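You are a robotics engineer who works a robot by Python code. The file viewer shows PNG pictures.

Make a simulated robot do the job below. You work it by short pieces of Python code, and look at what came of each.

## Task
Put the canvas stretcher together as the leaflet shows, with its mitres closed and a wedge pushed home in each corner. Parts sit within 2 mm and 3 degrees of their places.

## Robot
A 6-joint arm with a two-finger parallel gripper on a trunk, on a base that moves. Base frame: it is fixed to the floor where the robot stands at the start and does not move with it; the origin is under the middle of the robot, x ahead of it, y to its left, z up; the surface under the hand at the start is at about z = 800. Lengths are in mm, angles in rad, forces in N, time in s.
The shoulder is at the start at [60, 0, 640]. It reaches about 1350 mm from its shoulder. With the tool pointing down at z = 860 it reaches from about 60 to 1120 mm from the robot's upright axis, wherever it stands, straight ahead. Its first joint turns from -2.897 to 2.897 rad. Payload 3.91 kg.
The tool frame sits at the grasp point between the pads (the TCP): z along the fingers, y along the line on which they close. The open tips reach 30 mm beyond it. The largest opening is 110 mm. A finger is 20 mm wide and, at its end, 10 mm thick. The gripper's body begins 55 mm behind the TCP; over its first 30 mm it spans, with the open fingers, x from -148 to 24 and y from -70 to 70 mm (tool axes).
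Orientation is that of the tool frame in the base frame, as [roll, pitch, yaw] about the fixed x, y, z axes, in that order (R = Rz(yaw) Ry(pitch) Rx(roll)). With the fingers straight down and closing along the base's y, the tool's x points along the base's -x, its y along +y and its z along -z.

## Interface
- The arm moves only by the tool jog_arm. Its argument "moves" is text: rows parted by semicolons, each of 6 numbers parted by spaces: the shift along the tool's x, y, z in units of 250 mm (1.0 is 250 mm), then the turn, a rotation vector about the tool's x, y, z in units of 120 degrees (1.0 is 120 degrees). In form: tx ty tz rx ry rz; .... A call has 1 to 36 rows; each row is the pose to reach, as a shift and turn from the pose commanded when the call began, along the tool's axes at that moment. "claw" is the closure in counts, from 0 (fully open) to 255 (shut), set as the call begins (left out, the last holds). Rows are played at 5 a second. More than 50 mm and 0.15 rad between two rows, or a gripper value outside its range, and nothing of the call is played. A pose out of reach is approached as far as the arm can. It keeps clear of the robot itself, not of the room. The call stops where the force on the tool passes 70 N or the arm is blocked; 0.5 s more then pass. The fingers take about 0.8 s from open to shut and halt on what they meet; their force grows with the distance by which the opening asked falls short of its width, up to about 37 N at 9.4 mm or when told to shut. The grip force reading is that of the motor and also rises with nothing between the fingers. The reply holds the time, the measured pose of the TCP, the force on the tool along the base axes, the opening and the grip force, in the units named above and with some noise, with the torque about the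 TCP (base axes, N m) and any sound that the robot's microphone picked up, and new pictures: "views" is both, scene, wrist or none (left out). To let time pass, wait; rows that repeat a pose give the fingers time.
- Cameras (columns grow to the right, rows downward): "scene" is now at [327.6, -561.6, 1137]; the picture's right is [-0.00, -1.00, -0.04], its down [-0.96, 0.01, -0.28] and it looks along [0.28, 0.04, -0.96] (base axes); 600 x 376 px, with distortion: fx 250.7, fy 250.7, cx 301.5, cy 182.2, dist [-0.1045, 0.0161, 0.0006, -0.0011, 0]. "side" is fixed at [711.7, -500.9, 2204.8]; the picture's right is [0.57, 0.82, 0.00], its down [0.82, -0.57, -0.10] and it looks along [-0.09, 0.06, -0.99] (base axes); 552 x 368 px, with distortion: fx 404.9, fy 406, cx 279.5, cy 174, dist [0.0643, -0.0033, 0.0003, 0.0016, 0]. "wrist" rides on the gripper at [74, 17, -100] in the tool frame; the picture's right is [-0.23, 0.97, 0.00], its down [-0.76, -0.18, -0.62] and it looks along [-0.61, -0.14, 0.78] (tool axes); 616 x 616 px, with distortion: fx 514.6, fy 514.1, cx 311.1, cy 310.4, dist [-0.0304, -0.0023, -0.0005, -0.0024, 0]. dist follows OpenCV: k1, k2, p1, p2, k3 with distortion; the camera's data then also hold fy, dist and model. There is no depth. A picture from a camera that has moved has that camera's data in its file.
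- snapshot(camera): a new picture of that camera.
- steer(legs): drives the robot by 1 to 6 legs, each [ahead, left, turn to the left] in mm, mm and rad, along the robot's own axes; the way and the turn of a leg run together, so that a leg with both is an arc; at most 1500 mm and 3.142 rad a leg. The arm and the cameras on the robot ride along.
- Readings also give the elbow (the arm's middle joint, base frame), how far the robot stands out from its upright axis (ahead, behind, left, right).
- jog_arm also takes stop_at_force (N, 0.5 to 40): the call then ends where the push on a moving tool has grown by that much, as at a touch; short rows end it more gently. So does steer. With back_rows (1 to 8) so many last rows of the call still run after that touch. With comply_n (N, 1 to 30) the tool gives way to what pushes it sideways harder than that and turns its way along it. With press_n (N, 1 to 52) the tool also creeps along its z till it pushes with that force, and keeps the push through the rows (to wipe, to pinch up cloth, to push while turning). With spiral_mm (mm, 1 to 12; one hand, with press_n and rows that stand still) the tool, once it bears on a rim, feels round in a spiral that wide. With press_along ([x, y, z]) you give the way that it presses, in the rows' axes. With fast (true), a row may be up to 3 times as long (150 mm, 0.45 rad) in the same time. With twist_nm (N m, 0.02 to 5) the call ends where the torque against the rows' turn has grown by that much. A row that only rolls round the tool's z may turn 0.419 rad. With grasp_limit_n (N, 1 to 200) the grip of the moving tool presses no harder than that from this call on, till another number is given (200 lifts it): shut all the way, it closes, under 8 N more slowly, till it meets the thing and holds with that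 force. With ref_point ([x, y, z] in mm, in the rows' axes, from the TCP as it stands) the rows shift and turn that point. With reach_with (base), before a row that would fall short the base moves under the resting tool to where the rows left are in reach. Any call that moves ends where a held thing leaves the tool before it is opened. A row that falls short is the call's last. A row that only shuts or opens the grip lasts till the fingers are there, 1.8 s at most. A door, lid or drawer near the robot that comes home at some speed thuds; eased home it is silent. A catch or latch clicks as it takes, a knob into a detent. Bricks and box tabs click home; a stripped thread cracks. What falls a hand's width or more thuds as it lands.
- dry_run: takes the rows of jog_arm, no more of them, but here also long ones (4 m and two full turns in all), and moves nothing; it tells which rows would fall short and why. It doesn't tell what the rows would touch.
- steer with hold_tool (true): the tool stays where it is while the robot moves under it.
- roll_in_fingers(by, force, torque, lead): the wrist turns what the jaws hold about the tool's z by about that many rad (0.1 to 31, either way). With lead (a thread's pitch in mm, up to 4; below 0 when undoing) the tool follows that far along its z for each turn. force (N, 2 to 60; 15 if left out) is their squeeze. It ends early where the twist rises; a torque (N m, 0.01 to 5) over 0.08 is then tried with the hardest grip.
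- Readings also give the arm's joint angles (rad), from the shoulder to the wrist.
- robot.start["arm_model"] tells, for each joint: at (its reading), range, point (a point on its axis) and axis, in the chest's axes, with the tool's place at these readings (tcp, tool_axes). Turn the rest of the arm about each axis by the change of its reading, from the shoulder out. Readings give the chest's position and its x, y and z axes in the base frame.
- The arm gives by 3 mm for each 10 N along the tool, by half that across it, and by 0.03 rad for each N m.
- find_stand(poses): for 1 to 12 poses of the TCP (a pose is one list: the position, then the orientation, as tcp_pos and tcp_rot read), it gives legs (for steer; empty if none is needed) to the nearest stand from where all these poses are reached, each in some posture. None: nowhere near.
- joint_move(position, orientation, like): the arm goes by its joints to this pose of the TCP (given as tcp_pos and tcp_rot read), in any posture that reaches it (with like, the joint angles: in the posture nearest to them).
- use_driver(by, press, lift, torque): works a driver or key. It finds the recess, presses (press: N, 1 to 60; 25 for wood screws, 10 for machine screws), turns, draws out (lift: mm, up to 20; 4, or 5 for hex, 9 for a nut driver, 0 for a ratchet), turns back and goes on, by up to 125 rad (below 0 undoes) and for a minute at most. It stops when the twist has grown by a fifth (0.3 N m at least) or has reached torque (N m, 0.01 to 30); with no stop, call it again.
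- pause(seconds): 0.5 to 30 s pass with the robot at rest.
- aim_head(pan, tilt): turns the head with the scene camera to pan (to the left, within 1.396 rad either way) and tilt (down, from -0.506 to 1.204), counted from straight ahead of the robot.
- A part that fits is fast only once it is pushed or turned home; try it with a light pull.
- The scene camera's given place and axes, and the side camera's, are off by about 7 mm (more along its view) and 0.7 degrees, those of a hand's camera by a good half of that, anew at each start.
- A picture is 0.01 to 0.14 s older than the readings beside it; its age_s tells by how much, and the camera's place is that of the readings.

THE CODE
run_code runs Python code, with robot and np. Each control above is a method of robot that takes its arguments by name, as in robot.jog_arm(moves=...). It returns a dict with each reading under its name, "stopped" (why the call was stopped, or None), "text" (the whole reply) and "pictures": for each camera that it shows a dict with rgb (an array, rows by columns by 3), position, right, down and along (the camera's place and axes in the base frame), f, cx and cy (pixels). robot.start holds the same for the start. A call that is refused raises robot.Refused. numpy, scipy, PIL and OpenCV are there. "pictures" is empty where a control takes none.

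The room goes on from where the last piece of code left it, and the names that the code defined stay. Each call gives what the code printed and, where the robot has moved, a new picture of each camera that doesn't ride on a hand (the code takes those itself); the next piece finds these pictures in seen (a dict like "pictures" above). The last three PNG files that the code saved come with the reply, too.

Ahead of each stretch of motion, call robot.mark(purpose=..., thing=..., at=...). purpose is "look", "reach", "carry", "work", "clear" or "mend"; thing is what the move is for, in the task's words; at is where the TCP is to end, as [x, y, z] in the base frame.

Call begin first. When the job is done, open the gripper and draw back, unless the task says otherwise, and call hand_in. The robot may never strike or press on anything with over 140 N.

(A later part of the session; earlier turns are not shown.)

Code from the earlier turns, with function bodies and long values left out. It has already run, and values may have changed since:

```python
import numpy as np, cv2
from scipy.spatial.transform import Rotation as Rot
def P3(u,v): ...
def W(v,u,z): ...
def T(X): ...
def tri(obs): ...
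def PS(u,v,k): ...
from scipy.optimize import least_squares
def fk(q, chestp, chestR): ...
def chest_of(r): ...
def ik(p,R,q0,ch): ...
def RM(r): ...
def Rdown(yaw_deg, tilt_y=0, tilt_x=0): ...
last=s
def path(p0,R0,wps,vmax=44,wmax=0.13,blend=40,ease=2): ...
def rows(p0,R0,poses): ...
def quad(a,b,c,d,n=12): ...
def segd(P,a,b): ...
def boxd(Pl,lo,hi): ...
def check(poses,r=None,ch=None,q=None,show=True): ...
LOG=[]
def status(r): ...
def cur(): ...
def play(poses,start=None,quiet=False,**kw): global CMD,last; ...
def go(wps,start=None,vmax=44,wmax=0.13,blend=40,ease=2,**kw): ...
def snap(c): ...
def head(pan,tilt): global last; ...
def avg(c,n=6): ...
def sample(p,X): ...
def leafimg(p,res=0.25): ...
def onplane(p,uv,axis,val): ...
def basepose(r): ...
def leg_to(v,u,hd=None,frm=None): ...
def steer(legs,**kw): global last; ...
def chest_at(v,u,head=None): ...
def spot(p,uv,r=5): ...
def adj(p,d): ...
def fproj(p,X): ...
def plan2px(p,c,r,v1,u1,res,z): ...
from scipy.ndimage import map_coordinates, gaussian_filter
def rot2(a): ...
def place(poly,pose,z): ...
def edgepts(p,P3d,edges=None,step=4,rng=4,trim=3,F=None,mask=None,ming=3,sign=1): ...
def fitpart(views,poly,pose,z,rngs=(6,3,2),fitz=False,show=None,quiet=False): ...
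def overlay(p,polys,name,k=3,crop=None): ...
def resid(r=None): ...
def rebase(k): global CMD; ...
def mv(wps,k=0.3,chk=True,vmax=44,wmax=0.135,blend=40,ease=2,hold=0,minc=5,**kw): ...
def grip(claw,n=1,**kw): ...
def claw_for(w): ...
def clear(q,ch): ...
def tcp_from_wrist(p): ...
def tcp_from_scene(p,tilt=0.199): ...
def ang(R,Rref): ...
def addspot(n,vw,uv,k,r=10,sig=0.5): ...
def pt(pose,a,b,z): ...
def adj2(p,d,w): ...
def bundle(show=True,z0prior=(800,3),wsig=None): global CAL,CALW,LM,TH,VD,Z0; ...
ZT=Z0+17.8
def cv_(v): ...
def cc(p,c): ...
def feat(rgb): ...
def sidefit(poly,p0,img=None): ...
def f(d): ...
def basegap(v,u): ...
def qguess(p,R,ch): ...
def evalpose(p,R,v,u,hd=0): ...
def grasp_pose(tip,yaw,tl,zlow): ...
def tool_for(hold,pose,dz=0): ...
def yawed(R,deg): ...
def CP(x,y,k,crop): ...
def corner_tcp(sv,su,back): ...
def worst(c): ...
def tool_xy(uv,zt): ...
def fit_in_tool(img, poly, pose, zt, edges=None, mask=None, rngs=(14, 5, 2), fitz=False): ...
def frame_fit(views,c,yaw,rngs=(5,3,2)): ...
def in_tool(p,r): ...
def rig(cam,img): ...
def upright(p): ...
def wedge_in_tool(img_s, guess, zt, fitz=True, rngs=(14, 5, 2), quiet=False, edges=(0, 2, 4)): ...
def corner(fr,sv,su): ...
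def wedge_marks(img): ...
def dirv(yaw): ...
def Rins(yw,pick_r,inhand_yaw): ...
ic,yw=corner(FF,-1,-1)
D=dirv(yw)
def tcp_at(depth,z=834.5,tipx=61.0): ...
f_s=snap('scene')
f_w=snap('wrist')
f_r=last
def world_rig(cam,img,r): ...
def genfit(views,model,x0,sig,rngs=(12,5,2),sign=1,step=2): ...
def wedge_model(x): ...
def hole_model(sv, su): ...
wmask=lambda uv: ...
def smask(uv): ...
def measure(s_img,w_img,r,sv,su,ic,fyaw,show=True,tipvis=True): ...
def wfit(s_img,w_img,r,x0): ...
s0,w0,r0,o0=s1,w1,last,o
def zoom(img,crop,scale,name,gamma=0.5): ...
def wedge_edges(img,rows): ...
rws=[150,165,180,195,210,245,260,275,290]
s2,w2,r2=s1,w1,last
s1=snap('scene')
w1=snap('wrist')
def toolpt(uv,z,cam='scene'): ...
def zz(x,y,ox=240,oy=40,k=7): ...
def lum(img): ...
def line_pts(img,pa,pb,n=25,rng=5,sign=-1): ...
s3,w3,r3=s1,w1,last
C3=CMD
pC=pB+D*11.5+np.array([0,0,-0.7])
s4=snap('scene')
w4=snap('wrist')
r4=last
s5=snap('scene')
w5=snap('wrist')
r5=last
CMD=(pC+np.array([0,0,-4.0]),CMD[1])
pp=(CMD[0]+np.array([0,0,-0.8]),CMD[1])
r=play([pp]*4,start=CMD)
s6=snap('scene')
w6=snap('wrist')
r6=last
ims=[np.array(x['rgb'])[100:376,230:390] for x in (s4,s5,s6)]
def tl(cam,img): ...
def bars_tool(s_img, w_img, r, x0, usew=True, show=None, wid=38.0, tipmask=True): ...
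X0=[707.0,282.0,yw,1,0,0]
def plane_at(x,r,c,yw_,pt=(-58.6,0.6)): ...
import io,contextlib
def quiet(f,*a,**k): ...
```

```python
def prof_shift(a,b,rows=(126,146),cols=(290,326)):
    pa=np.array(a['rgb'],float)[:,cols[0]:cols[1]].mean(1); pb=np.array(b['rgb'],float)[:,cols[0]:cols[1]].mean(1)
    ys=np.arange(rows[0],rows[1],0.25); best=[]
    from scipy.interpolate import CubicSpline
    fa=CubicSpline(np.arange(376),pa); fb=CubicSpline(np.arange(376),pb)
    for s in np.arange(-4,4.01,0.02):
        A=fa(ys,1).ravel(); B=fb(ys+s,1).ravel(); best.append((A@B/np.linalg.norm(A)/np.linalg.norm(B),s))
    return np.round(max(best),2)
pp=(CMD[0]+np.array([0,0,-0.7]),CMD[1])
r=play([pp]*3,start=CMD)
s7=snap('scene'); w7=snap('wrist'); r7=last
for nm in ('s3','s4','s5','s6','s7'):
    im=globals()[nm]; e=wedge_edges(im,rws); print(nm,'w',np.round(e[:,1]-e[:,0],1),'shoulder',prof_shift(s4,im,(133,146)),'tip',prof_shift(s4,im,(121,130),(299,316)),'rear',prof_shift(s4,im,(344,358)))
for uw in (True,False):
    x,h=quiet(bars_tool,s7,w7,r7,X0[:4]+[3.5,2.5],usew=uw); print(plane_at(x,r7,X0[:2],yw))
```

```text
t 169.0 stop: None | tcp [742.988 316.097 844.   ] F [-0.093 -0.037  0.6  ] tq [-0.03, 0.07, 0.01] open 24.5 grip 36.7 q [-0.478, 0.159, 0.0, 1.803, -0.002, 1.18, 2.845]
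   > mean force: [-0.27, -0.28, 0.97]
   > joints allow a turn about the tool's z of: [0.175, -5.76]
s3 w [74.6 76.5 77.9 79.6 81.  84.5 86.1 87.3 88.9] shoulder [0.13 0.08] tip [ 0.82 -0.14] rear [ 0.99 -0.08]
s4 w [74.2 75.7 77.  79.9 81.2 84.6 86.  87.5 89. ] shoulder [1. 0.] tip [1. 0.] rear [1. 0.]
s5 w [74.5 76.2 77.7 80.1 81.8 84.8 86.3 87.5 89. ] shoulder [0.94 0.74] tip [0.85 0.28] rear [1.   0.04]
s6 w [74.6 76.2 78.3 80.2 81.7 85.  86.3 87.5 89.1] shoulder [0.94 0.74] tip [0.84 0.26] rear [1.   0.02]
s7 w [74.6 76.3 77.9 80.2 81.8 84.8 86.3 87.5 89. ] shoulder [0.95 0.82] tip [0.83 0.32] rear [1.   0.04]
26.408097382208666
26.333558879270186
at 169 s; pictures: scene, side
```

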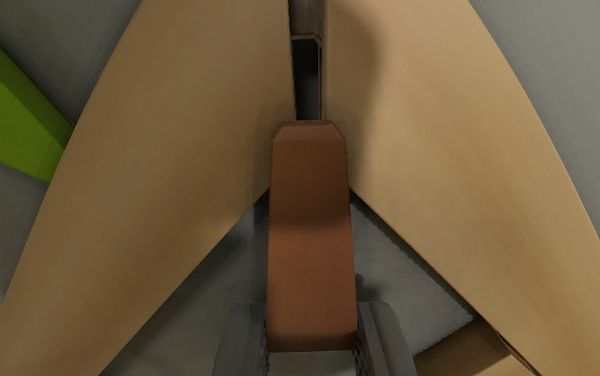

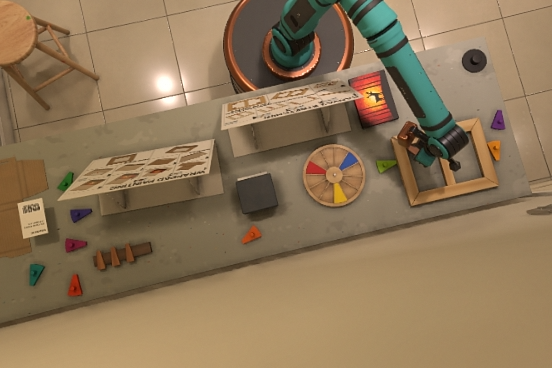

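```python
ZB1=26.4   # tool z of the wedge's underside at its shoulder
robot.mark(purpose='carry',thing='wedge 1',at=list(np.round(C3[0]-D*5+np.array([0,0,-1]),1)))
def atz(p,z): return np.array([p[0],p[1],z])
Rw=C3[1]
wps=[(atz(CMD[0]-D*2,846.5),Rw),(atz(C3[0]-D*7,846),Rw),(atz(C3[0]-D*9.5,836),Rw),(atz(C3[0]-D*5,833.0),Rw)]
r=mv(wps,k=0,chk=False,vmax=7,blend=2,ease=1)
def look(offs,show=True,X=None):
    global s1,w1
    X=X or X0
    s1=snap('scene'); w1=snap('wrist'); o_=[]
    for uw in (True,False):
        x,h=quiet(bars_tool,s1,w1,last,X[:4]+list(offs),usew=uw,show=show and uw); o_.append(plane_at(x,last,X[:2],X[2]))
        if uw: xb=x
    print('bars',np.round(xb,2),'plane',np.round(o_,2),'cmd z %.2f'%CMD[0][2]); return xb,np.mean(o_)
xb,pz=look((4.5,3.5))
print('shoulder',prof_shift(s4,s1,(133,146)),np.round(np.diff(wedge_edges(s1,rws)).ravel(),1))
```

```text
t 170.6 stop: None | tcp [753.043 328.163 833.3  ] F [0.54  0.537 1.4  ] tq [-0.01, -0.06, 0.01] open 24.5 grip 37.0 q [-0.485, 0.187, 0.0, 1.787, -0.002, 1.166, 2.852]
   > joints allow a turn about the tool's z of: [0.0, -5.76]
   off by [-0.695  3.759  0.3  ] [ 1.414 -0.024  2.174]
bars [  4.36   1.25   3.88  -0.69 816.87   3.08   5.59] plane [16.63 15.54] cmd z 833.00
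shoulder [0.81 0.72] [75.3 76.8 78.4 79.9 81.5 85.1 86.3 87.5 89.2]
at 171 s; pictures: scene, side, a.png, b.png
```

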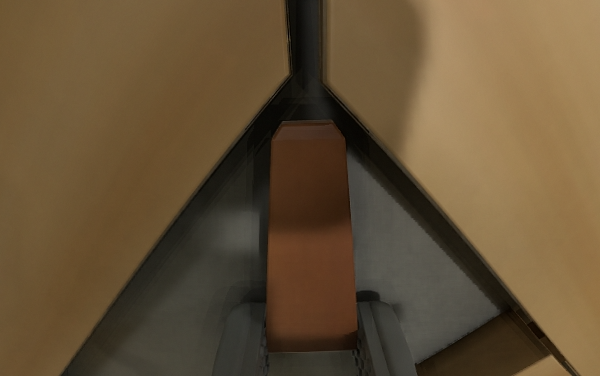

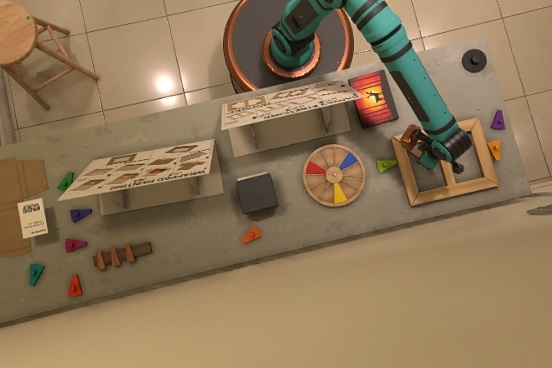

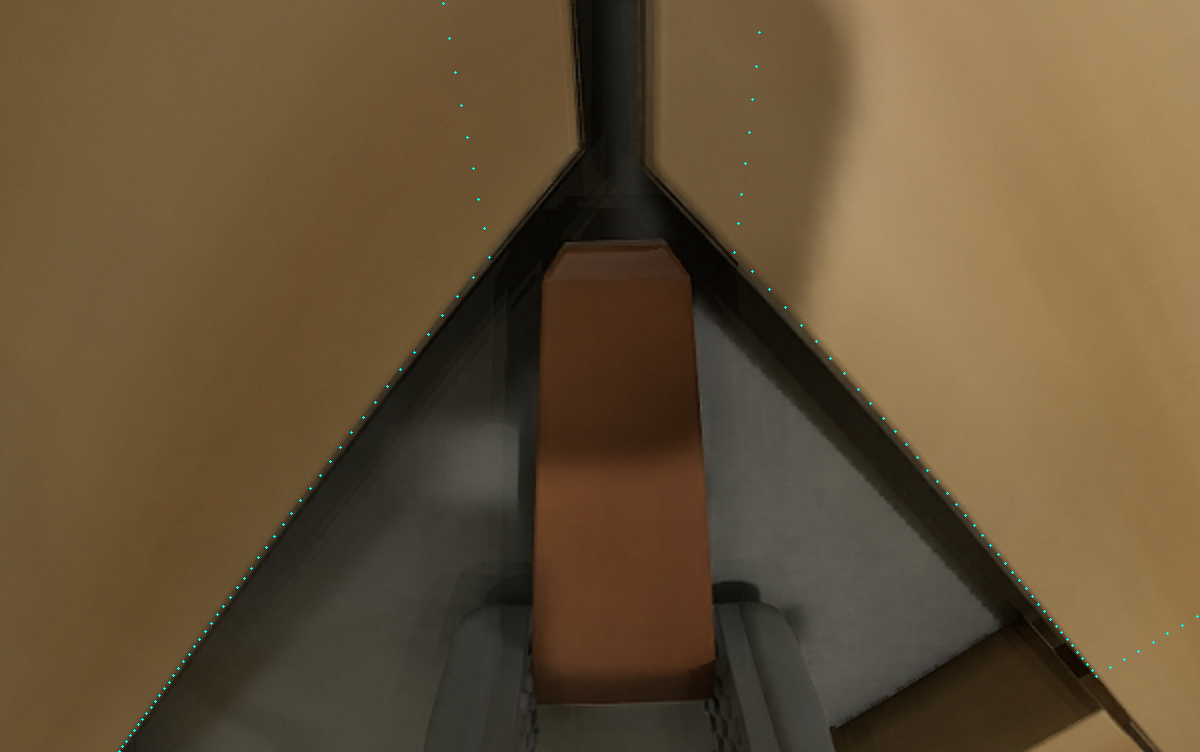

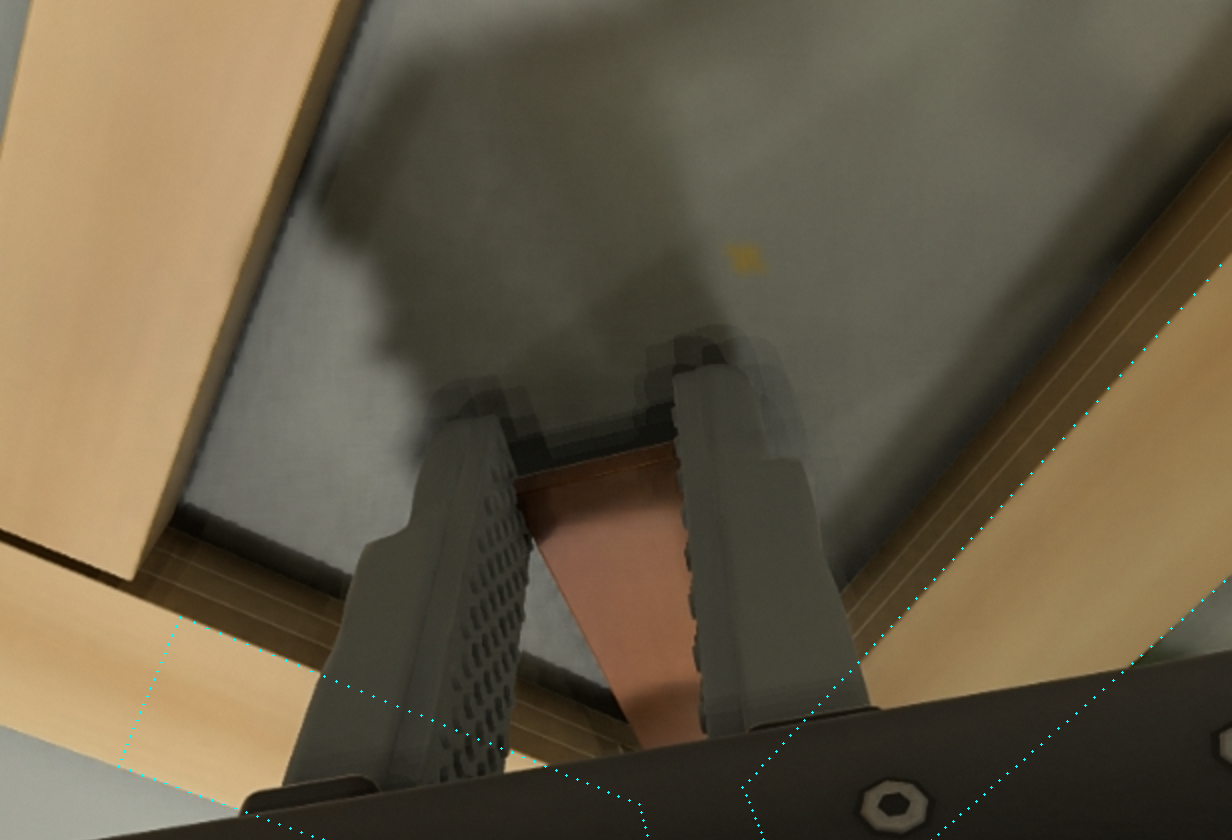

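```python
r=robot.pause(seconds=0.8); last=r; print(r['text'])
for q in LOG:
    f=np.array(q.get('mean force',q['wrist_force'])); 
    if q['tcp_pos'][2]<836: print(q['time_s'],np.round(T(q['tcp_pos']),1),np.round(f,1),q['opening'],q['tcp_rot'][:2])
```

```text
time_s: 171.4
tcp_pos: [821.0, 26.9, 833.2]
tcp_rot: [3.14, 0.003, 0.391]
wrist_force: [0.1, -0.2, -0.2]
mean force: [0.26, -0.06, 0.04]
wrist_torque: [0.03, 0.03, 0.0]
opening: 24.5
grip_force: 36.7
joint angles: [-0.485, 0.187, 0.0, 1.787, -0.002, 1.166, 2.852]
elbow: [299.6, -26.1, 1214.4]
robot x, y, heading: [82.9, -17.4, -0.386]
stands out: [753.0, 305.0, 383.0, 305.0]
chest position: [146.6, -41.8, 639.6]
chest axes: [[0.9268, -0.3757, -0.0035], [0.3757, 0.9268, -0.0014], [0.0038, -0.0001, 1.0]]
head pan, tilt: [0.0, 0.4]
18.7 [819.2 324.7 833.7] [ 0.5 -0.2 -0.3] 66.5 [3.14, 0.005]
20.3 [819.9 325.1 833.3] [ 0.1 -0.1  0.6] 37.5 [3.14, 0.005]
27.0 [898.2 394.1 834.8] [-0.1  0.  -0.7] 37.5 [3.141, 0.0]
27.7 [897.9 394.3 834.6] [ 0.4  0.1 -0.8] 66.3 [-3.141, 0.0]
29.5 [827.4 395.  833.7] [-0.5  0.3  1.1] 66.3 [-3.141, 0.0]
32.7 [891.2 395.1 834. ] [-0.6  0.9  0. ] 66.2 [-3.141, 0.0]
33.5 [895.8 395.9 834.2] [-1.1  1.8 -1.6] 66.4 [-3.141, 0.0]
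37.1 [700.3 449.9 831.9] [ 0.6 -0.4  0.3] 66.4 [3.139, -0.001]
37.6 [700.  449.5 831.8] [ 0.2 -0.1  0.2] 37.6 [-3.141, -0.001]
44.5 [776.  262.6 832.6] [ 0.4 -0.  -0.4] 37.6 [3.141, -0.003]
46.4 [793.8 264.5 831.6] [0.5 0.8 1. ] 37.6 [3.14, -0.003]
48.8 [818.1 264.2 831.3] [-9.4  3.5  1.8] 37.6 [3.14, -0.004]
49.8 [818.3 264.2 831.2] [-15.2   5.8   3.9] 37.6 [3.141, -0.01]
50.9 [817.1 263.4 832.3] [ 1.7 -0.3  3.5] 37.6 [-3.141, -0.008]
51.9 [814.6 265.7 832. ] [-0.2 -1.2  0.7] 37.6 [-3.141, -0.007]
53.3 [818.4 266.  832.4] [-13.3   6.9   0.9] 37.6 [3.14, -0.01]
54.4 [816.3 267.4 831.7] [ 0.4 -1.   1.7] 37.6 [3.141, -0.008]
55.1 [818.6 266.3 832.3] [-5.6  2.9 -0.5] 37.6 [3.141, -0.007]
55.8 [819.  265.5 830.8] [0.1 0.1 0. ] 57.5 [3.14, 0.001]
66.6 [ 819.3 -464.9  832.4] [0.1 0.3 0.2] 63.5 [3.14, 0.435]
67.2 [ 819.  -464.5  834.1] [ 0.  -0.5  0. ] 37.4 [-3.141, 0.433]
75.4 [795.5 528.1 832.6] [ 0.4  0.2 -0.3] 37.5 [-3.139, 0.434]
77.7 [829.3 531.3 832.1] [-0.9 -0.7  2.5] 37.5 [-3.139, 0.434]
79.1 [835.8 529.3 832.9] [-9.5  3.9  1.8] 37.5 [-3.138, 0.435]
80.0 [837.3 528.4 832.3] [-0.1  0.2  0.1] 57.3 [-3.138, 0.433]
85.1 [552.6 509.2 832.6] [0.9 0.1 0. ] 50.5 [-3.142, -0.003]
85.9 [552.3 508.9 832.1] [0.  0.1 0.1] 26.9 [-3.142, -0.001]
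90.9 [811.3 399.  832. ] [-0.5  0.5  1.8] 26.9 [-3.141, -0.002]
93.1 [826.4 396.8 832.5] [-12.2   2.7   1.7] 26.9 [3.141, -0.002]
94.2 [827.4 397.4 832.9] [-24.8  11.1   3. ] 26.9 [-3.14, -0.022]
95.6 [822.9 395.7 832.3] [ 2.3 -2.1  2.9] 26.9 [-3.139, -0.009]
96.3 [827.8 396.7 832.2] [-4.2  1.8  1.7] 26.9 [-3.139, -0.011]
97.0 [827.6 396.7 830.9] [ 0.1 -0.1  0.2] 52.4 [-3.14, -0.005]
106.3 [ 474.7 -755.8  830.2] [-0.1 -0.9  2.6] 52.3 [3.138, -0.004]
107.3 [ 474.4 -755.7  830.4] [-1.5  0.2  4.1] 37.6 [-3.139, -0.003]
117.1 [714.5 425.3 830.9] [-0.7 -0.1 -1.1] 37.6 [3.141, -0.005]
117.7 [715.8 424.4 830.9] [0.1 0.5 2.2] 37.6 [3.141, -0.003]
120.2 [749.6 425.  830.6] [-2.2  0.6  5.1] 37.6 [3.141, -0.007]
121.9 [757.4 423.8 831.5] [-10.7   4.9   2.2] 37.6 [3.136, -0.005]
122.9 [758.4 423.9 830. ] [-1.8  1.2  1.9] 53.5 [3.141, -0.009]
127.5 [836.3 398.1 830.6] [0.1 0.1 0.1] 53.5 [-3.137, -0.001]
128.0 [835.4 397.7 831.1] [-0.3 -0.  -0. ] 26.8 [-3.137, 0.001]
131.2 [764.6 395.7 834.6] [ 0.1  0.4 -2.7] 26.8 [-3.137, -0.001]
132.1 [763.2 393.5 833.3] [-0.3  1.6  2.8] 26.8 [-3.136, 0.004]
133.8 [763.  393.1 833.2] [-0.2  0.1 -0. ] 45.9 [-3.136, 0.001]
159.9 [759.2 338.7 835.2] [-0.2 -0.1  0.4] 24.5 [3.14, 0.007]
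160.9 [757.4 333.1 833.5] [-0.2 -0.3  0.4] 24.5 [-3.141, 0.003]
162.1 [751.7 325.3 834.4] [-0.3  0.2  0. ] 24.5 [3.14, 0.001]
163.2 [749.2 323.7 833.2] [ 0.1  0.  -0.2] 24.5 [3.14, 0.003]
170.6 [753.  328.2 833.3] [0.7 0.3 1.4] 24.5 [3.14, 0.003]
at 171 s; pictures: scene, side
```

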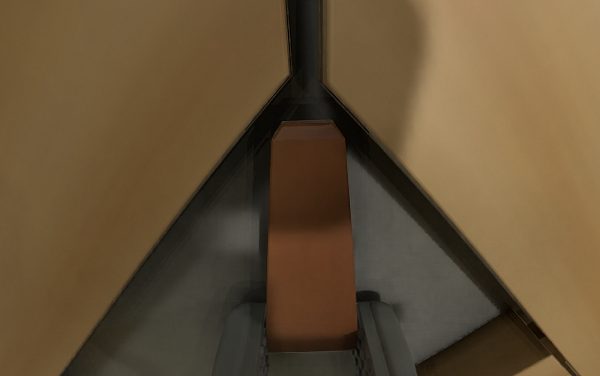

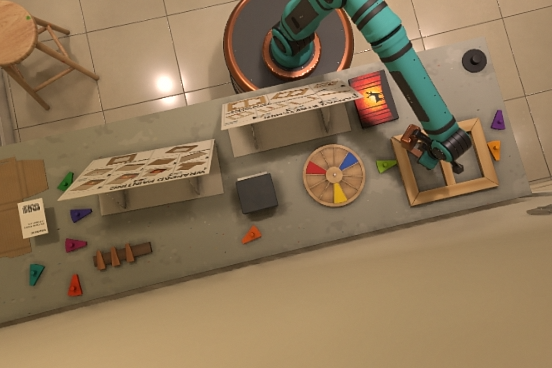

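```python
def toolcam(cam,img,R,p):
    q=rig(cam,img); q['position']=R@q['position']+p
    for k in ('right','down','along'): q[k]=R@q[k]
    return q
def nowedge(uv): return smask(uv) and not(258<uv[0]<364 and uv[1]>112)
def wnowedge(uv): return wmask(uv) and not(255<uv[0]<355 and uv[1]>215)
def strips(c,yw_,x):
    # three strips: bar left of the diagonal, bar right of it, cross bar; each (offset, angle, width)
    out=[]
    for (sg,L0,L1),(off,ang,wid) in zip(((1,9,150),(-1,9,90)),(x[0:3],x[3:6])):
        n=rot2(yw_+sg*45+ang)@np.array([1,0]); d=rot2(yw_+sg*135+ang)@np.array([1,0]); o=c+n*off
        out.append(np.array([o+d*L0,o+d*L1,o+d*L1+n*wid,o-d*25+n*wid]))
    off,ang,wid=x[6:9]; n=rot2(yw_-135+ang)@np.array([1,0]); d=rot2(yw_+135+ang)@np.array([1,0]); o=c+n*off
    out.append(np.array([o,o+d*150,o+d*150+n*wid,o+n*wid]))
    return [np.array([W(a,b,ZT) for a,b in P]) for P in out]
def joint(obs,c,yw_,g0,cams=('scene','wrist'),rngs=(10,4,2,2),verbose=True):
    n=len(obs); x=np.r_[g0,np.zeros(6*n)]; xp=x.copy()
    sig=np.r_[[10,3,.3]*3,np.tile([1.5,1.5,3,2,2,3],n)]
    def pose(x,j):
        e=x[9+6*j:15+6*j]; r=obs[j][2]; return Rot.from_rotvec(e[3:]/1000).as_matrix()@RM(r),np.array(r['tcp_pos'])+e[:3]
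    def cs(x,j):
        R,p=pose(x,j); return [(toolcam(cm,obs[j][0 if cm=='scene' else 1],R,p),nowedge if cm=='scene' else wnowedge) for cm in cams]
    for rng in rngs:
        M=strips(c,yw_,x); E=[[[edgepts(p,P,[0,2],rng=rng,mask=mk,step=2,trim=2) for P in M] for p,mk in cs(x,j)] for j in range(n)]
        def f(x,detail=False):
            M=strips(c,yw_,x); res=[(x-xp)/sig*0.5]; det=[]
            for j in range(n):
                for ci,((p,mk),ee) in enumerate(zip(cs(x,j),E[j])):
                    for bi,(P,e) in enumerate(zip(M,ee)):
                        if e:
                            X=np.array([P[i]*(1-t)+P[(i+1)%4]*t for i,t,_,_ in e]); rr=((fproj(p,X)-np.array([k[2] for k in e]))*np.array([k[3] for k in e])).sum(1); res.append(rr)
                            idx=np.array([k[0] for k in e])
                            for i in (0,2):
                                if (idx==i).any(): det.append((j,cams[ci][0],bi,i,int((idx==i).sum()),round(float(np.median(rr[idx==i])),2)))
            return det if detail else np.concatenate(res)
        x=least_squares(f,x,loss='cauchy',f_scale=0.5).x
    pl=[]
    for j in range(n):
        R,p=pose(x,j); q=p+R@np.array([-58.6,0.6,0]); pl.append((q[2]-ZT)/-R[2,2])
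    if verbose:
        print('geom',np.round(x[:9],2)); print(np.round(x[9:].reshape(n,6),2)); print(f(x,True))
    print('plane',np.round(pl,2)); return x,pl
G0=[4.5,1.2,38,3.7,-0.7,38,95,0,38]
for cams in (('scene','wrist'),('wrist',)):
    x,pl=joint([(s7,w7,r7),(s4,w4,r4),(s1,w1,last),(s3,w3,r3)],np.array(X0[:2]),yw,G0,cams)
```

```text
geom [ 4.53  1.25 37.95  3.6  -0.62 38.68 95.6   0.13 38.  ]
[[ 0.16  0.66  0.6   9.88 -1.01 -0.49]
 [-1.02 -0.19  1.19  9.36 -0.16 -1.17]
 [-0.   -0.23  0.55 -3.01 -4.24  0.72]
 [ 0.71 -0.31  1.62 10.55 -3.18  0.97]]
[(0, 's', 0, 0, 47, -0.05), (0, 's', 0, 2, 47, -0.05), (0, 's', 1, 0, 37, 0.0), (0, 's', 1, 2, 35, -0.2), (0, 'w', 0, 0, 38, 0.15), (0, 'w', 0, 2, 27, 0.17), (0, 'w', 1, 0, 14, -0.09), (0, 'w', 1, 2, 17, 0.31), (0, 'w', 2, 0, 3, -1.1), (1, 's', 0, 0, 53, -0.09), (1, 's', 0, 2, 60, -0.05), (1, 's', 1, 0, 37, -0.02), (1, 's', 1, 2, 45, -0.18), (1, 'w', 0, 0, 40, 0.13), (1, 'w', 0, 2, 31, 0.13), (1, 'w', 1, 0, 14, -0.14), (1, 'w', 1, 2, 17, 0.3), (1, 'w', 2, 0, 16, -1.32), (2, 's', 0, 0, 46, 0.18), (2, 's', 1, 0, 39, 0.03), (2, 's', 2, 0, 4, -0.14), (2, 'w', 0, 0, 34, -0.04), (2, 'w', 0, 2, 8, -0.05), (2, 'w', 2, 0, 37, 0.26), (3, 's', 0, 0, 42, -0.09), (3, 's', 0, 2, 7, -0.07), (3, 's', 1, 0, 39, 0.02), (3, 's', 1, 2, 2, 0.19), (3, 'w', 0, 0, 35, 0.15), (3, 'w', 0, 2, 11, 0.46), (3, 'w', 1, 0, 11, 0.08), (3, 'w', 1, 2, 11, 0.05), (3, 'w', 2, 0, 35, -0.11)]
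plane [26.72 31.35 15.87 16.69]
geom [ 4.67  1.45 37.95  2.35 -0.82 38.03 95.62 -0.02 38.  ]
[[ -2.01   0.54  -2.9  -11.31  15.12  -1.01]
 [  0.09   0.01   1.17   1.42  -4.85   1.33]
 [ -0.13  -0.32   0.35  -1.25   0.78   0.23]
 [  1.21  -0.16   0.88  -0.2   -0.6   -0.42]]
[(0, 'w', 0, 0, 37, 0.18), (0, 'w', 0, 2, 26, 0.09), (0, 'w', 1, 0, 14, 0.29), (0, 'w', 1, 2, 18, 0.49), (0, 'w', 2, 0, 33, 0.06), (1, 'w', 0, 0, 39, -0.07), (1, 'w', 0, 2, 31, -0.09), (1, 'w', 1, 0, 14, -0.13), (1, 'w', 1, 2, 17, -0.11), (1, 'w', 2, 0, 29, -0.01), (2, 'w', 0, 0, 34, 0.03), (2, 'w', 0, 2, 8, 0.13), (2, 'w', 1, 0, 9, 0.03), (2, 'w', 1, 2, 8, 0.05), (2, 'w', 2, 0, 38, 0.03), (3, 'w', 0, 0, 34, -0.08), (3, 'w', 0, 2, 11, -0.07), (3, 'w', 1, 0, 11, -0.11), (3, 'w', 1, 2, 11, -0.12), (3, 'w', 2, 0, 34, -0.02)]
plane [24.58 31.25 15.9  16.33]
at 171 s; pictures: none, as the robot has not moved
```

```python
zoom(np.hstack([w7['rgb'][0:330,0:220],w1['rgb'][0:330,0:220]]),(0,0,440,330),4,'a.png',0.8)
zoom(np.hstack([w7['rgb'][0:380,400:616],w1['rgb'][0:380,400:616]]),(0,0,432,380),4,'b.png',0.8)
```

```text
at 171 s; pictures: a.png, b.png
```

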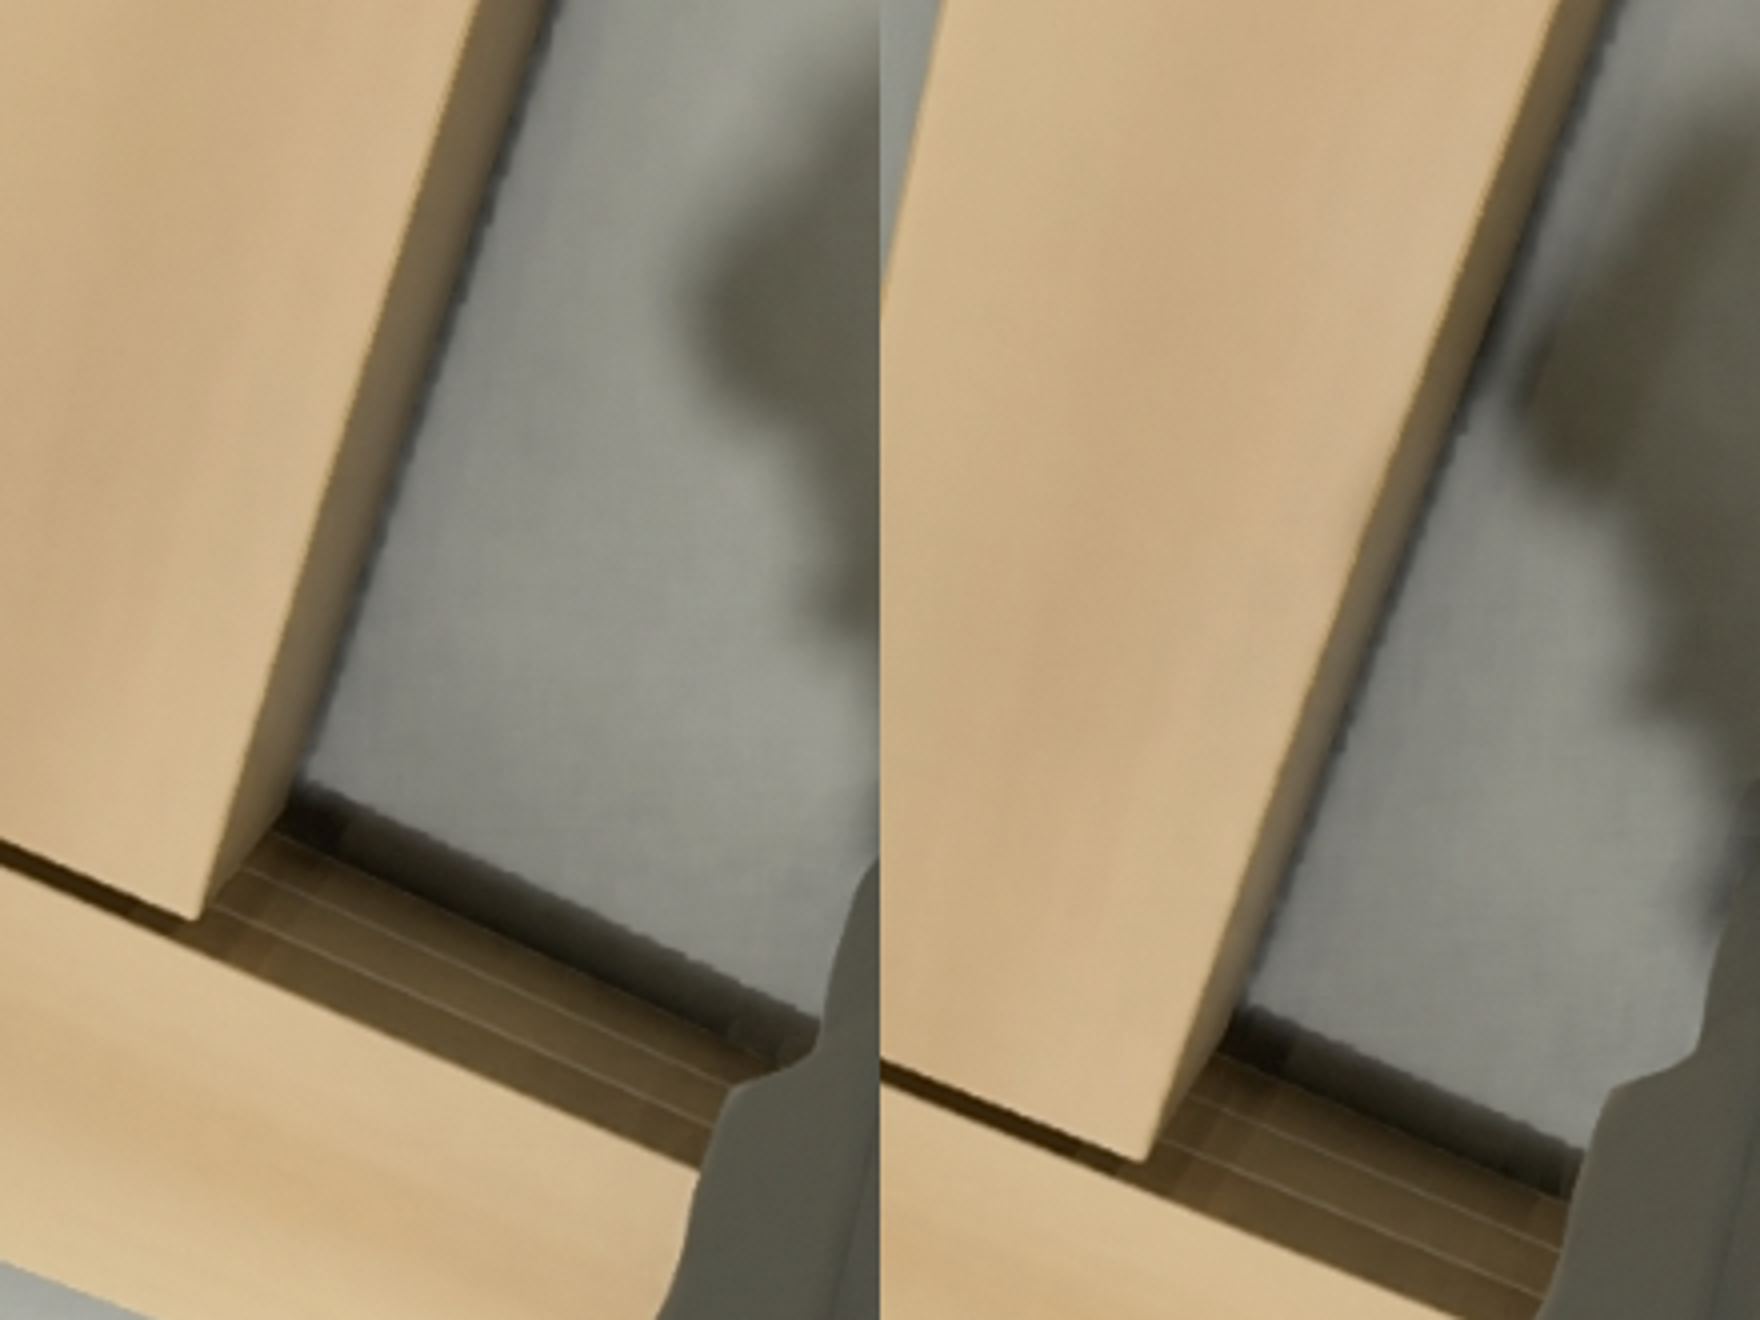

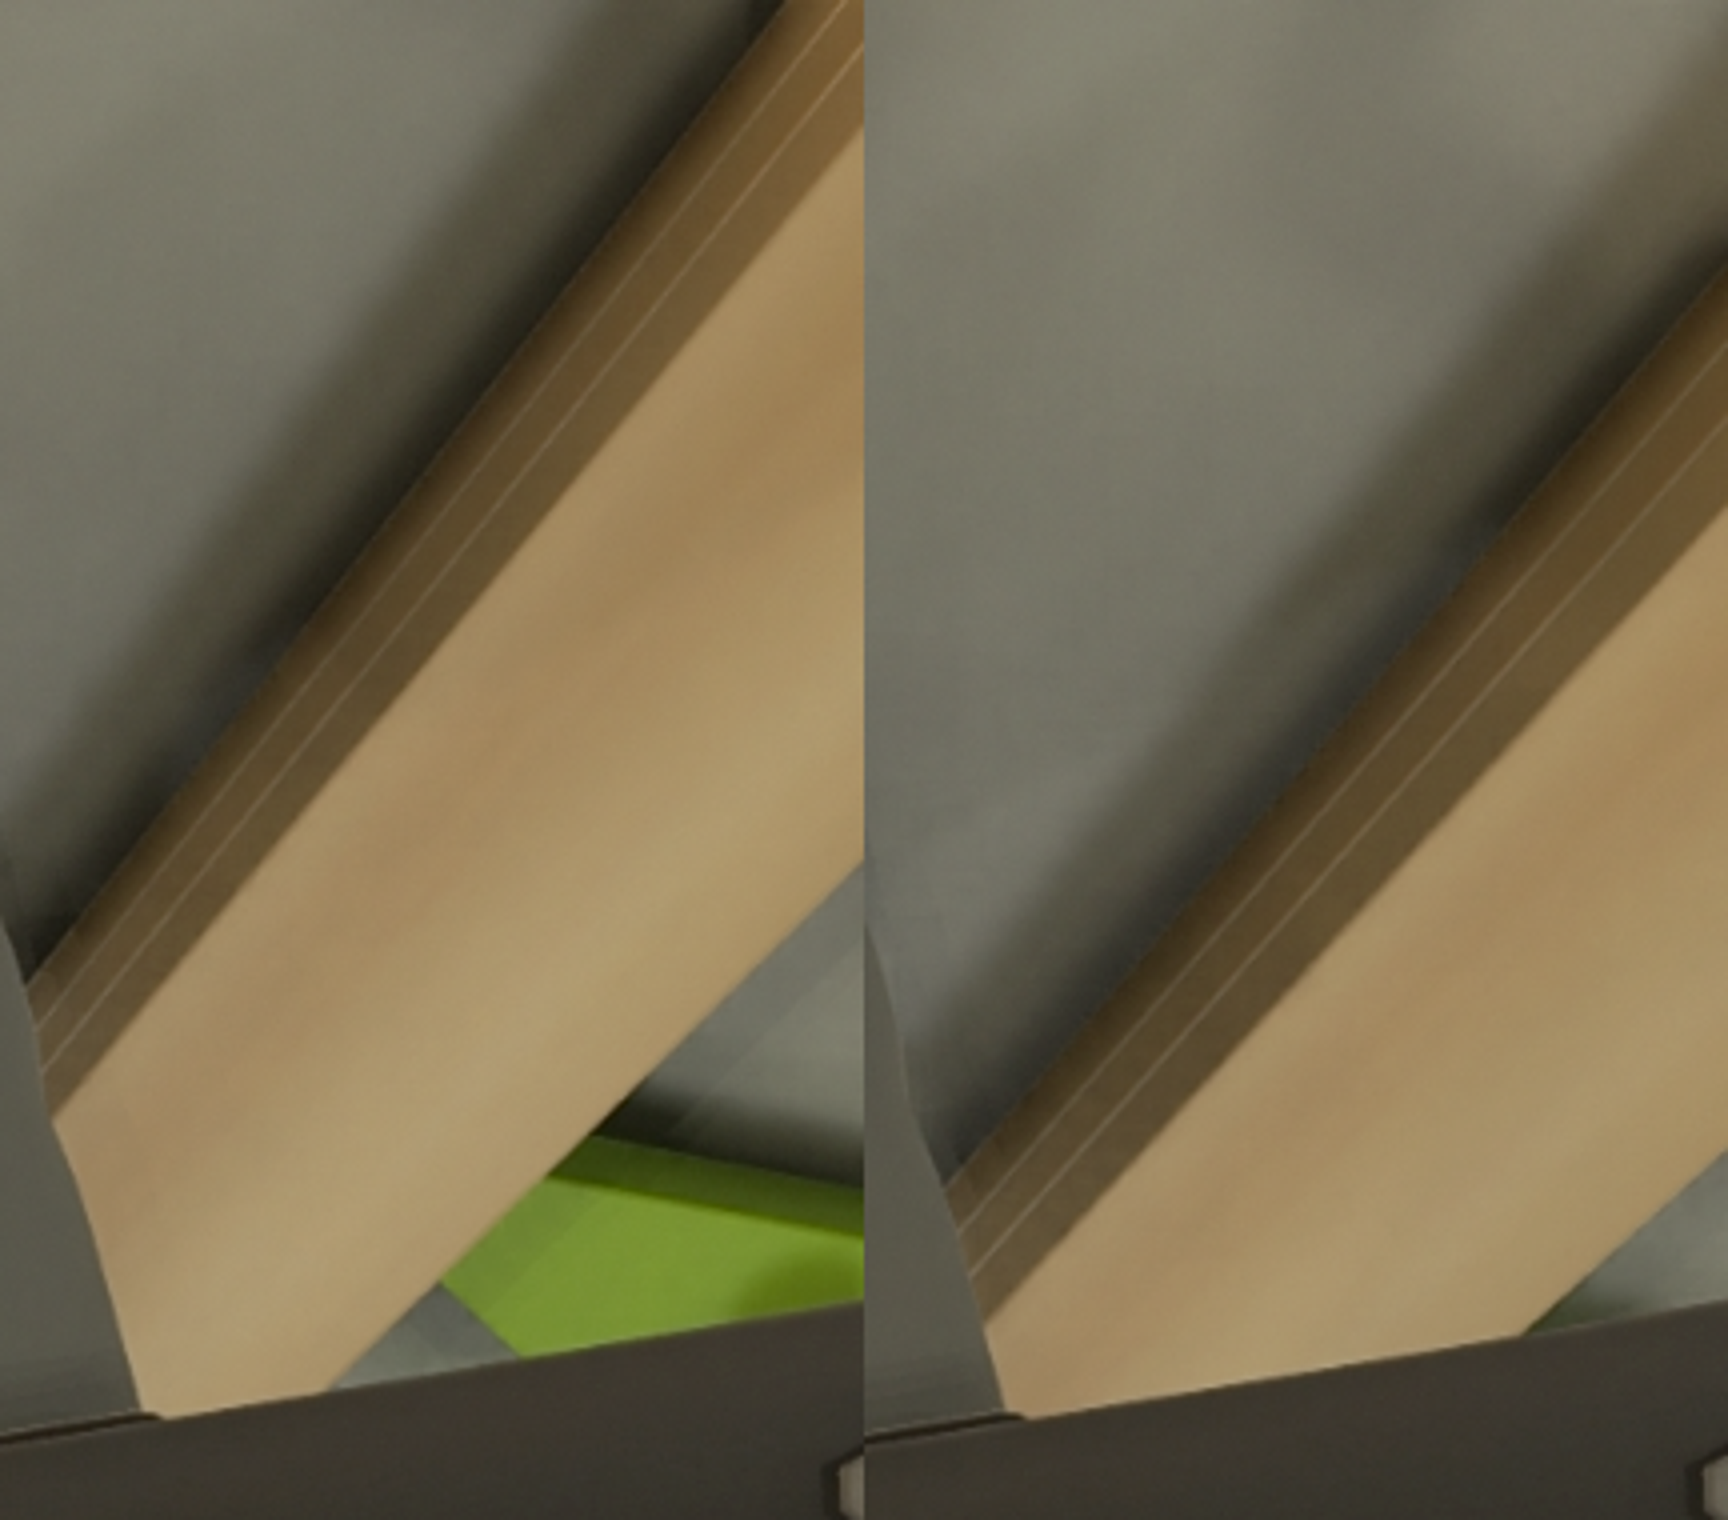

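```python
_FC={}
def feats(rgb):
    k=id(rgb)
    if k not in _FC: _FC[k]=(rgb,gaussian_filter(np.log(rgb.astype(float)@np.array([0.299,0.587,0.114])+40)*150,0.6),feat(rgb))
    return _FC[k][1:]
def ep2(p,P,rng,mk):
    L,F=feats(p['rgb']); return edgepts(p,P,[0],rng=rng,mask=mk,step=2,trim=2,F=L,ming=4)+edgepts(p,P,[2],rng=rng,mask=mk,step=2,trim=2,F=F,ming=6)
def strips(c,yw_,x,hand=1):
    # hand=1: short bar left of the diagonal; -1: mirrored
    out=[]
    for (sg,L0,L1),(off,ang,wid) in zip(((hand,9,150),(-hand,9,90)),(x[0:3],x[3:6])):
        n=rot2(yw_+sg*45+ang)@np.array([1,0]); d=rot2(yw_+sg*135+ang)@np.array([1,0]); o=c+n*off
        out.append(np.array([o+d*L0,o+d*L1,o+d*L1+n*wid,o-d*25+n*wid]))
    off,ang,wid=x[6:9]; n=rot2(yw_-hand*135+ang)@np.array([1,0]); d=rot2(yw_+hand*135+ang)@np.array([1,0]); o=c+n*off
    out.append(np.array([o,o+d*150,o+d*150+n*wid,o+n*wid]))
    return [np.array([W(a,b,ZT) for a,b in P]) for P in out]
def joint(obs,c,yw_,g0,cams=('scene','wrist'),rngs=(12,6,3,2),verbose=True,hand=1,show=None,gsig=(10,3,.3),tsig=2):
    n=len(obs); x=np.r_[g0,np.zeros(6*n)]; xp=x.copy()
    sig=np.r_[list(gsig)*3,np.tile([1.5,1.5,3,tsig,tsig,3],n)]
    def pose(x,j):
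        e=x[9+6*j:15+6*j]; r=obs[j][2]; return Rot.from_rotvec(e[3:]/1000).as_matrix()@RM(r),np.array(r['tcp_pos'])+e[:3]
    def cs(x,j):
        R,p=pose(x,j); return [(toolcam(cm,obs[j][0 if cm=='scene' else 1],R,p),nowedge if cm=='scene' else wnowedge) for cm in cams]
    for it,rng in enumerate(rngs):
        M=strips(c,yw_,x,hand); E=[[[ep2(p,P,rng,mk) for P in M] for p,mk in cs(x,j)] for j in range(n)]
        def f(x,detail=False):
            M=strips(c,yw_,x,hand); res=[(x-xp)/sig*(2.5 if it==0 else 1.0)]; det=[]
            for j in range(n):
                for ci,((p,mk),ee) in enumerate(zip(cs(x,j),E[j])):
                    for bi,(P,e) in enumerate(zip(M,ee)):
                        if e:
                            X=np.array([P[i]*(1-t)+P[(i+1)%4]*t for i,t,_,_ in e]); rr=((fproj(p,X)-np.array([k[2] for k in e]))*np.array([k[3] for k in e])).sum(1)
                            fs=3 if it==0 else 0.6; res.append(np.sign(rr)*fs*np.sqrt(np.log1p((rr/fs)**2)))
                            idx=np.array([k[0] for k in e])
                            for i in (0,2):
                                if (idx==i).any(): det.append('%d%s%d%d:%d:%.2f'%(j,cams[ci][0],bi,i,int((idx==i).sum()),np.median(rr[idx==i])))
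            return det if detail else np.concatenate(res)
        x=least_squares(f,x).x
    pl=[]
    for j in range(n):
        R,p=pose(x,j); q=p+R@np.array([-58.6,0.6,0]); pl.append((q[2]-ZT)/-R[2,2])
    if verbose:
        print('geom',np.round(x[:9],2)); print(np.round(x[9:].reshape(n,6),2)); print(' '.join(f(x,True)))
    if show is not None:
        for (p,mk),nm in zip(cs(x,show),'ab'): overlay(p,strips(c,yw_,x,hand),nm+'.png',2)
    print('plane',np.round(pl,2)); return x,pl,[pose(x,j) for j in range(n)]
G0=[4.5,1.2,38,3.7,-0.7,38,95.5,0,38]
for cams in (('scene','wrist'),('wrist',)):
    x,pl,_=joint([(s7,w7,r7),(s4,w4,r4),(s1,w1,last),(s3,w3,r3)],np.array(X0[:2]),yw,G0,cams)
```

```text
geom [ 4.67  1.27 38.09  3.5  -0.69 38.2  97.86  0.1  38.  ]
[[ 0.37  0.68  0.13  1.16  0.3   0.4 ]
 [-0.85 -0.17  0.67  0.65  0.71  0.21]
 [-0.38 -0.18  1.08  2.4   0.66 -1.08]
 [ 0.82 -0.35  1.06  2.21 -0.57  0.49]]
0s00:47:-0.01 0s02:48:-0.03 0s10:38:0.04 0s12:35:-0.11 0s20:6:0.14 0w00:38:0.08 0w02:27:0.04 0w10:14:-1.81 0w12:17:1.40 0w20:33:0.02 1s00:53:0.03 1s02:61:-0.04 1s10:37:0.06 1s12:44:-0.07 1s20:11:0.13 1w00:40:0.06 1w02:31:0.03 1w10:14:-1.80 1w12:17:1.42 1w20:33:0.04 2s00:35:-0.70 2s10:35:0.05 2s20:4:0.15 2w00:35:0.24 2w02:8:0.19 2w10:9:-0.48 2w12:8:0.07 2w20:42:-0.13 3s00:42:0.06 3s02:7:-0.16 3s10:39:0.10 3s12:1:-0.47 3s20:2:0.33 3w00:34:0.04 3w02:11:0.25 3w10:11:-1.76 3w12:11:1.24 3w20:39:0.04
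plane [26.51 31.07 16.54 16.46]
geom [ 4.74  1.41 37.88  2.45 -0.72 38.07 97.72  0.12 38.  ]
[[ 0.29  0.71 -0.28 -0.07  0.16  0.03]
 [-0.91 -0.18  0.26 -0.08  0.29  0.12]
 [-0.06 -0.27  0.65 -0.11 -0.41 -0.21]
 [ 0.65 -0.29  0.63 -0.13 -0.31  0.08]]
0w00:38:0.03 0w02:27:-0.00 0w10:14:-0.00 0w12:17:0.01 0w20:33:-0.02 1w00:40:0.03 1w02:31:0.01 1w10:14:0.00 1w12:17:0.01 1w20:33:0.01 2w00:34:0.02 2w02:8:-0.00 2w10:9:-0.01 2w12:8:-0.01 2w20:42:0.02 3w00:34:0.01 3w02:11:-0.05 3w10:11:-0.01 3w12:11:-0.01 3w20:39:-0.05
plane [26.12 30.66 16.11 16.1 ]
at 171 s; pictures: none, as the robot has not moved
```

```python
s8,w8,r8=s1,w1,last
p=CMD[0]+D*2.0+np.array([0,0,-1.7])
r=mv([(p,CMD[1])],k=0,chk=False,vmax=1.5,ease=1)
s1=snap('scene'); w1=snap('wrist')
G0=[4.7,1.3,38,3.0,-0.7,38,97.8,0.1,38]
for cams in (('scene','wrist'),('wrist',)):
    x,pl,_=joint([(s7,w7,r7),(s3,w3,r3),(s8,w8,r8),(s1,w1,last)],np.array(X0[:2]),yw,G0,cams,verbose=False); print(np.round(np.array(pl)-pl[0],2))
```

```text
t 172.2 stop: None | tcp [752.24  326.122 832.   ] F [-0.354 -0.463  0.8  ] tq [0.0, 0.02, 0.01] open 24.5 grip 36.7 q [-0.483, 0.185, 0.0, 1.792, -0.002, 1.162, 2.85]
   > joints allow a turn about the tool's z of: [0.175, -5.76]
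   off by [-0.1    3.148  0.7  ] [2.986 1.494 2.166]
plane [26.47 16.54 16.54 15.13]
[  0.    -9.93  -9.93 -11.34]
plane [26.11 16.07 16.09 14.56]
[  0.   -10.04 -10.02 -11.55]
at 172 s; pictures: scene, side
```

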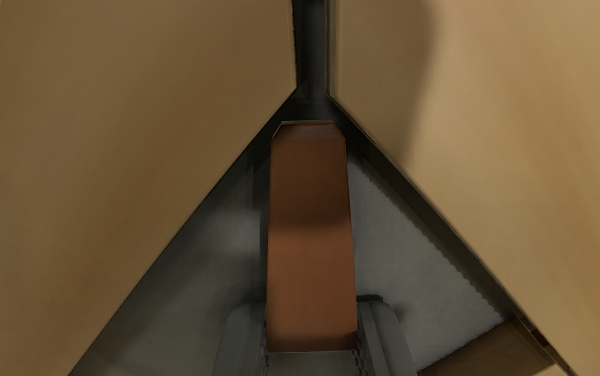

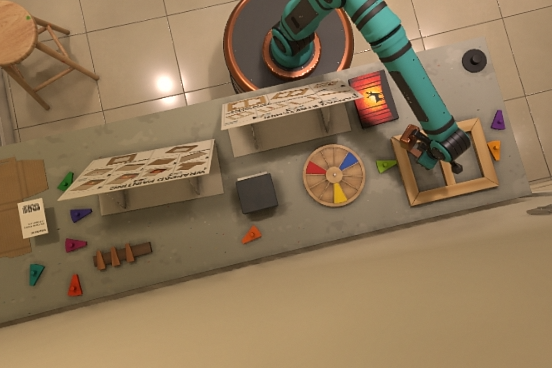

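```python
s9,w9,r9=s1,w1,last
p1=CMD[0]+D*1.2+np.array([0,0,-0.35]); p2=p1+D*3.4
r=play([(p1,CMD[1]),((p1+p2)/2,CMD[1]),(p2,CMD[1])],start=CMD)
s1=snap('scene'); w1=snap('wrist')
for cams in (('scene','wrist'),('wrist',)):
    x,pl,_=joint([(s7,w7,r7),(s9,w9,r9),(s1,w1,last)],np.array(X0[:2]),yw,G0,cams,verbose=False); print(np.round(np.array(pl)-pl[0],2))
ims=[np.array(x['rgb'])[50:190,240:380] for x in (s9,s1)]
zoom(np.hstack(ims),(0,0,280,140),6,'a.png',0.5)
```

```text
t 173.1 stop: None | tcp [747.958 321.192 830.7  ] F [ 0.799  0.425 -0.2  ] tq [-0.01, -0.02, -0.01] open 24.5 grip 36.7 q [-0.482, 0.178, 0.0, 1.803, -0.002, 1.159, 2.848]
   > joints allow a turn about the tool's z of: [0.175, -5.76]
plane [26.52 15.17 13.18]
[  0.   -11.36 -13.35]
plane [26.36 14.79 13.01]
[  0.   -11.56 -13.34]
at 173 s; pictures: scene, side, a.png
```

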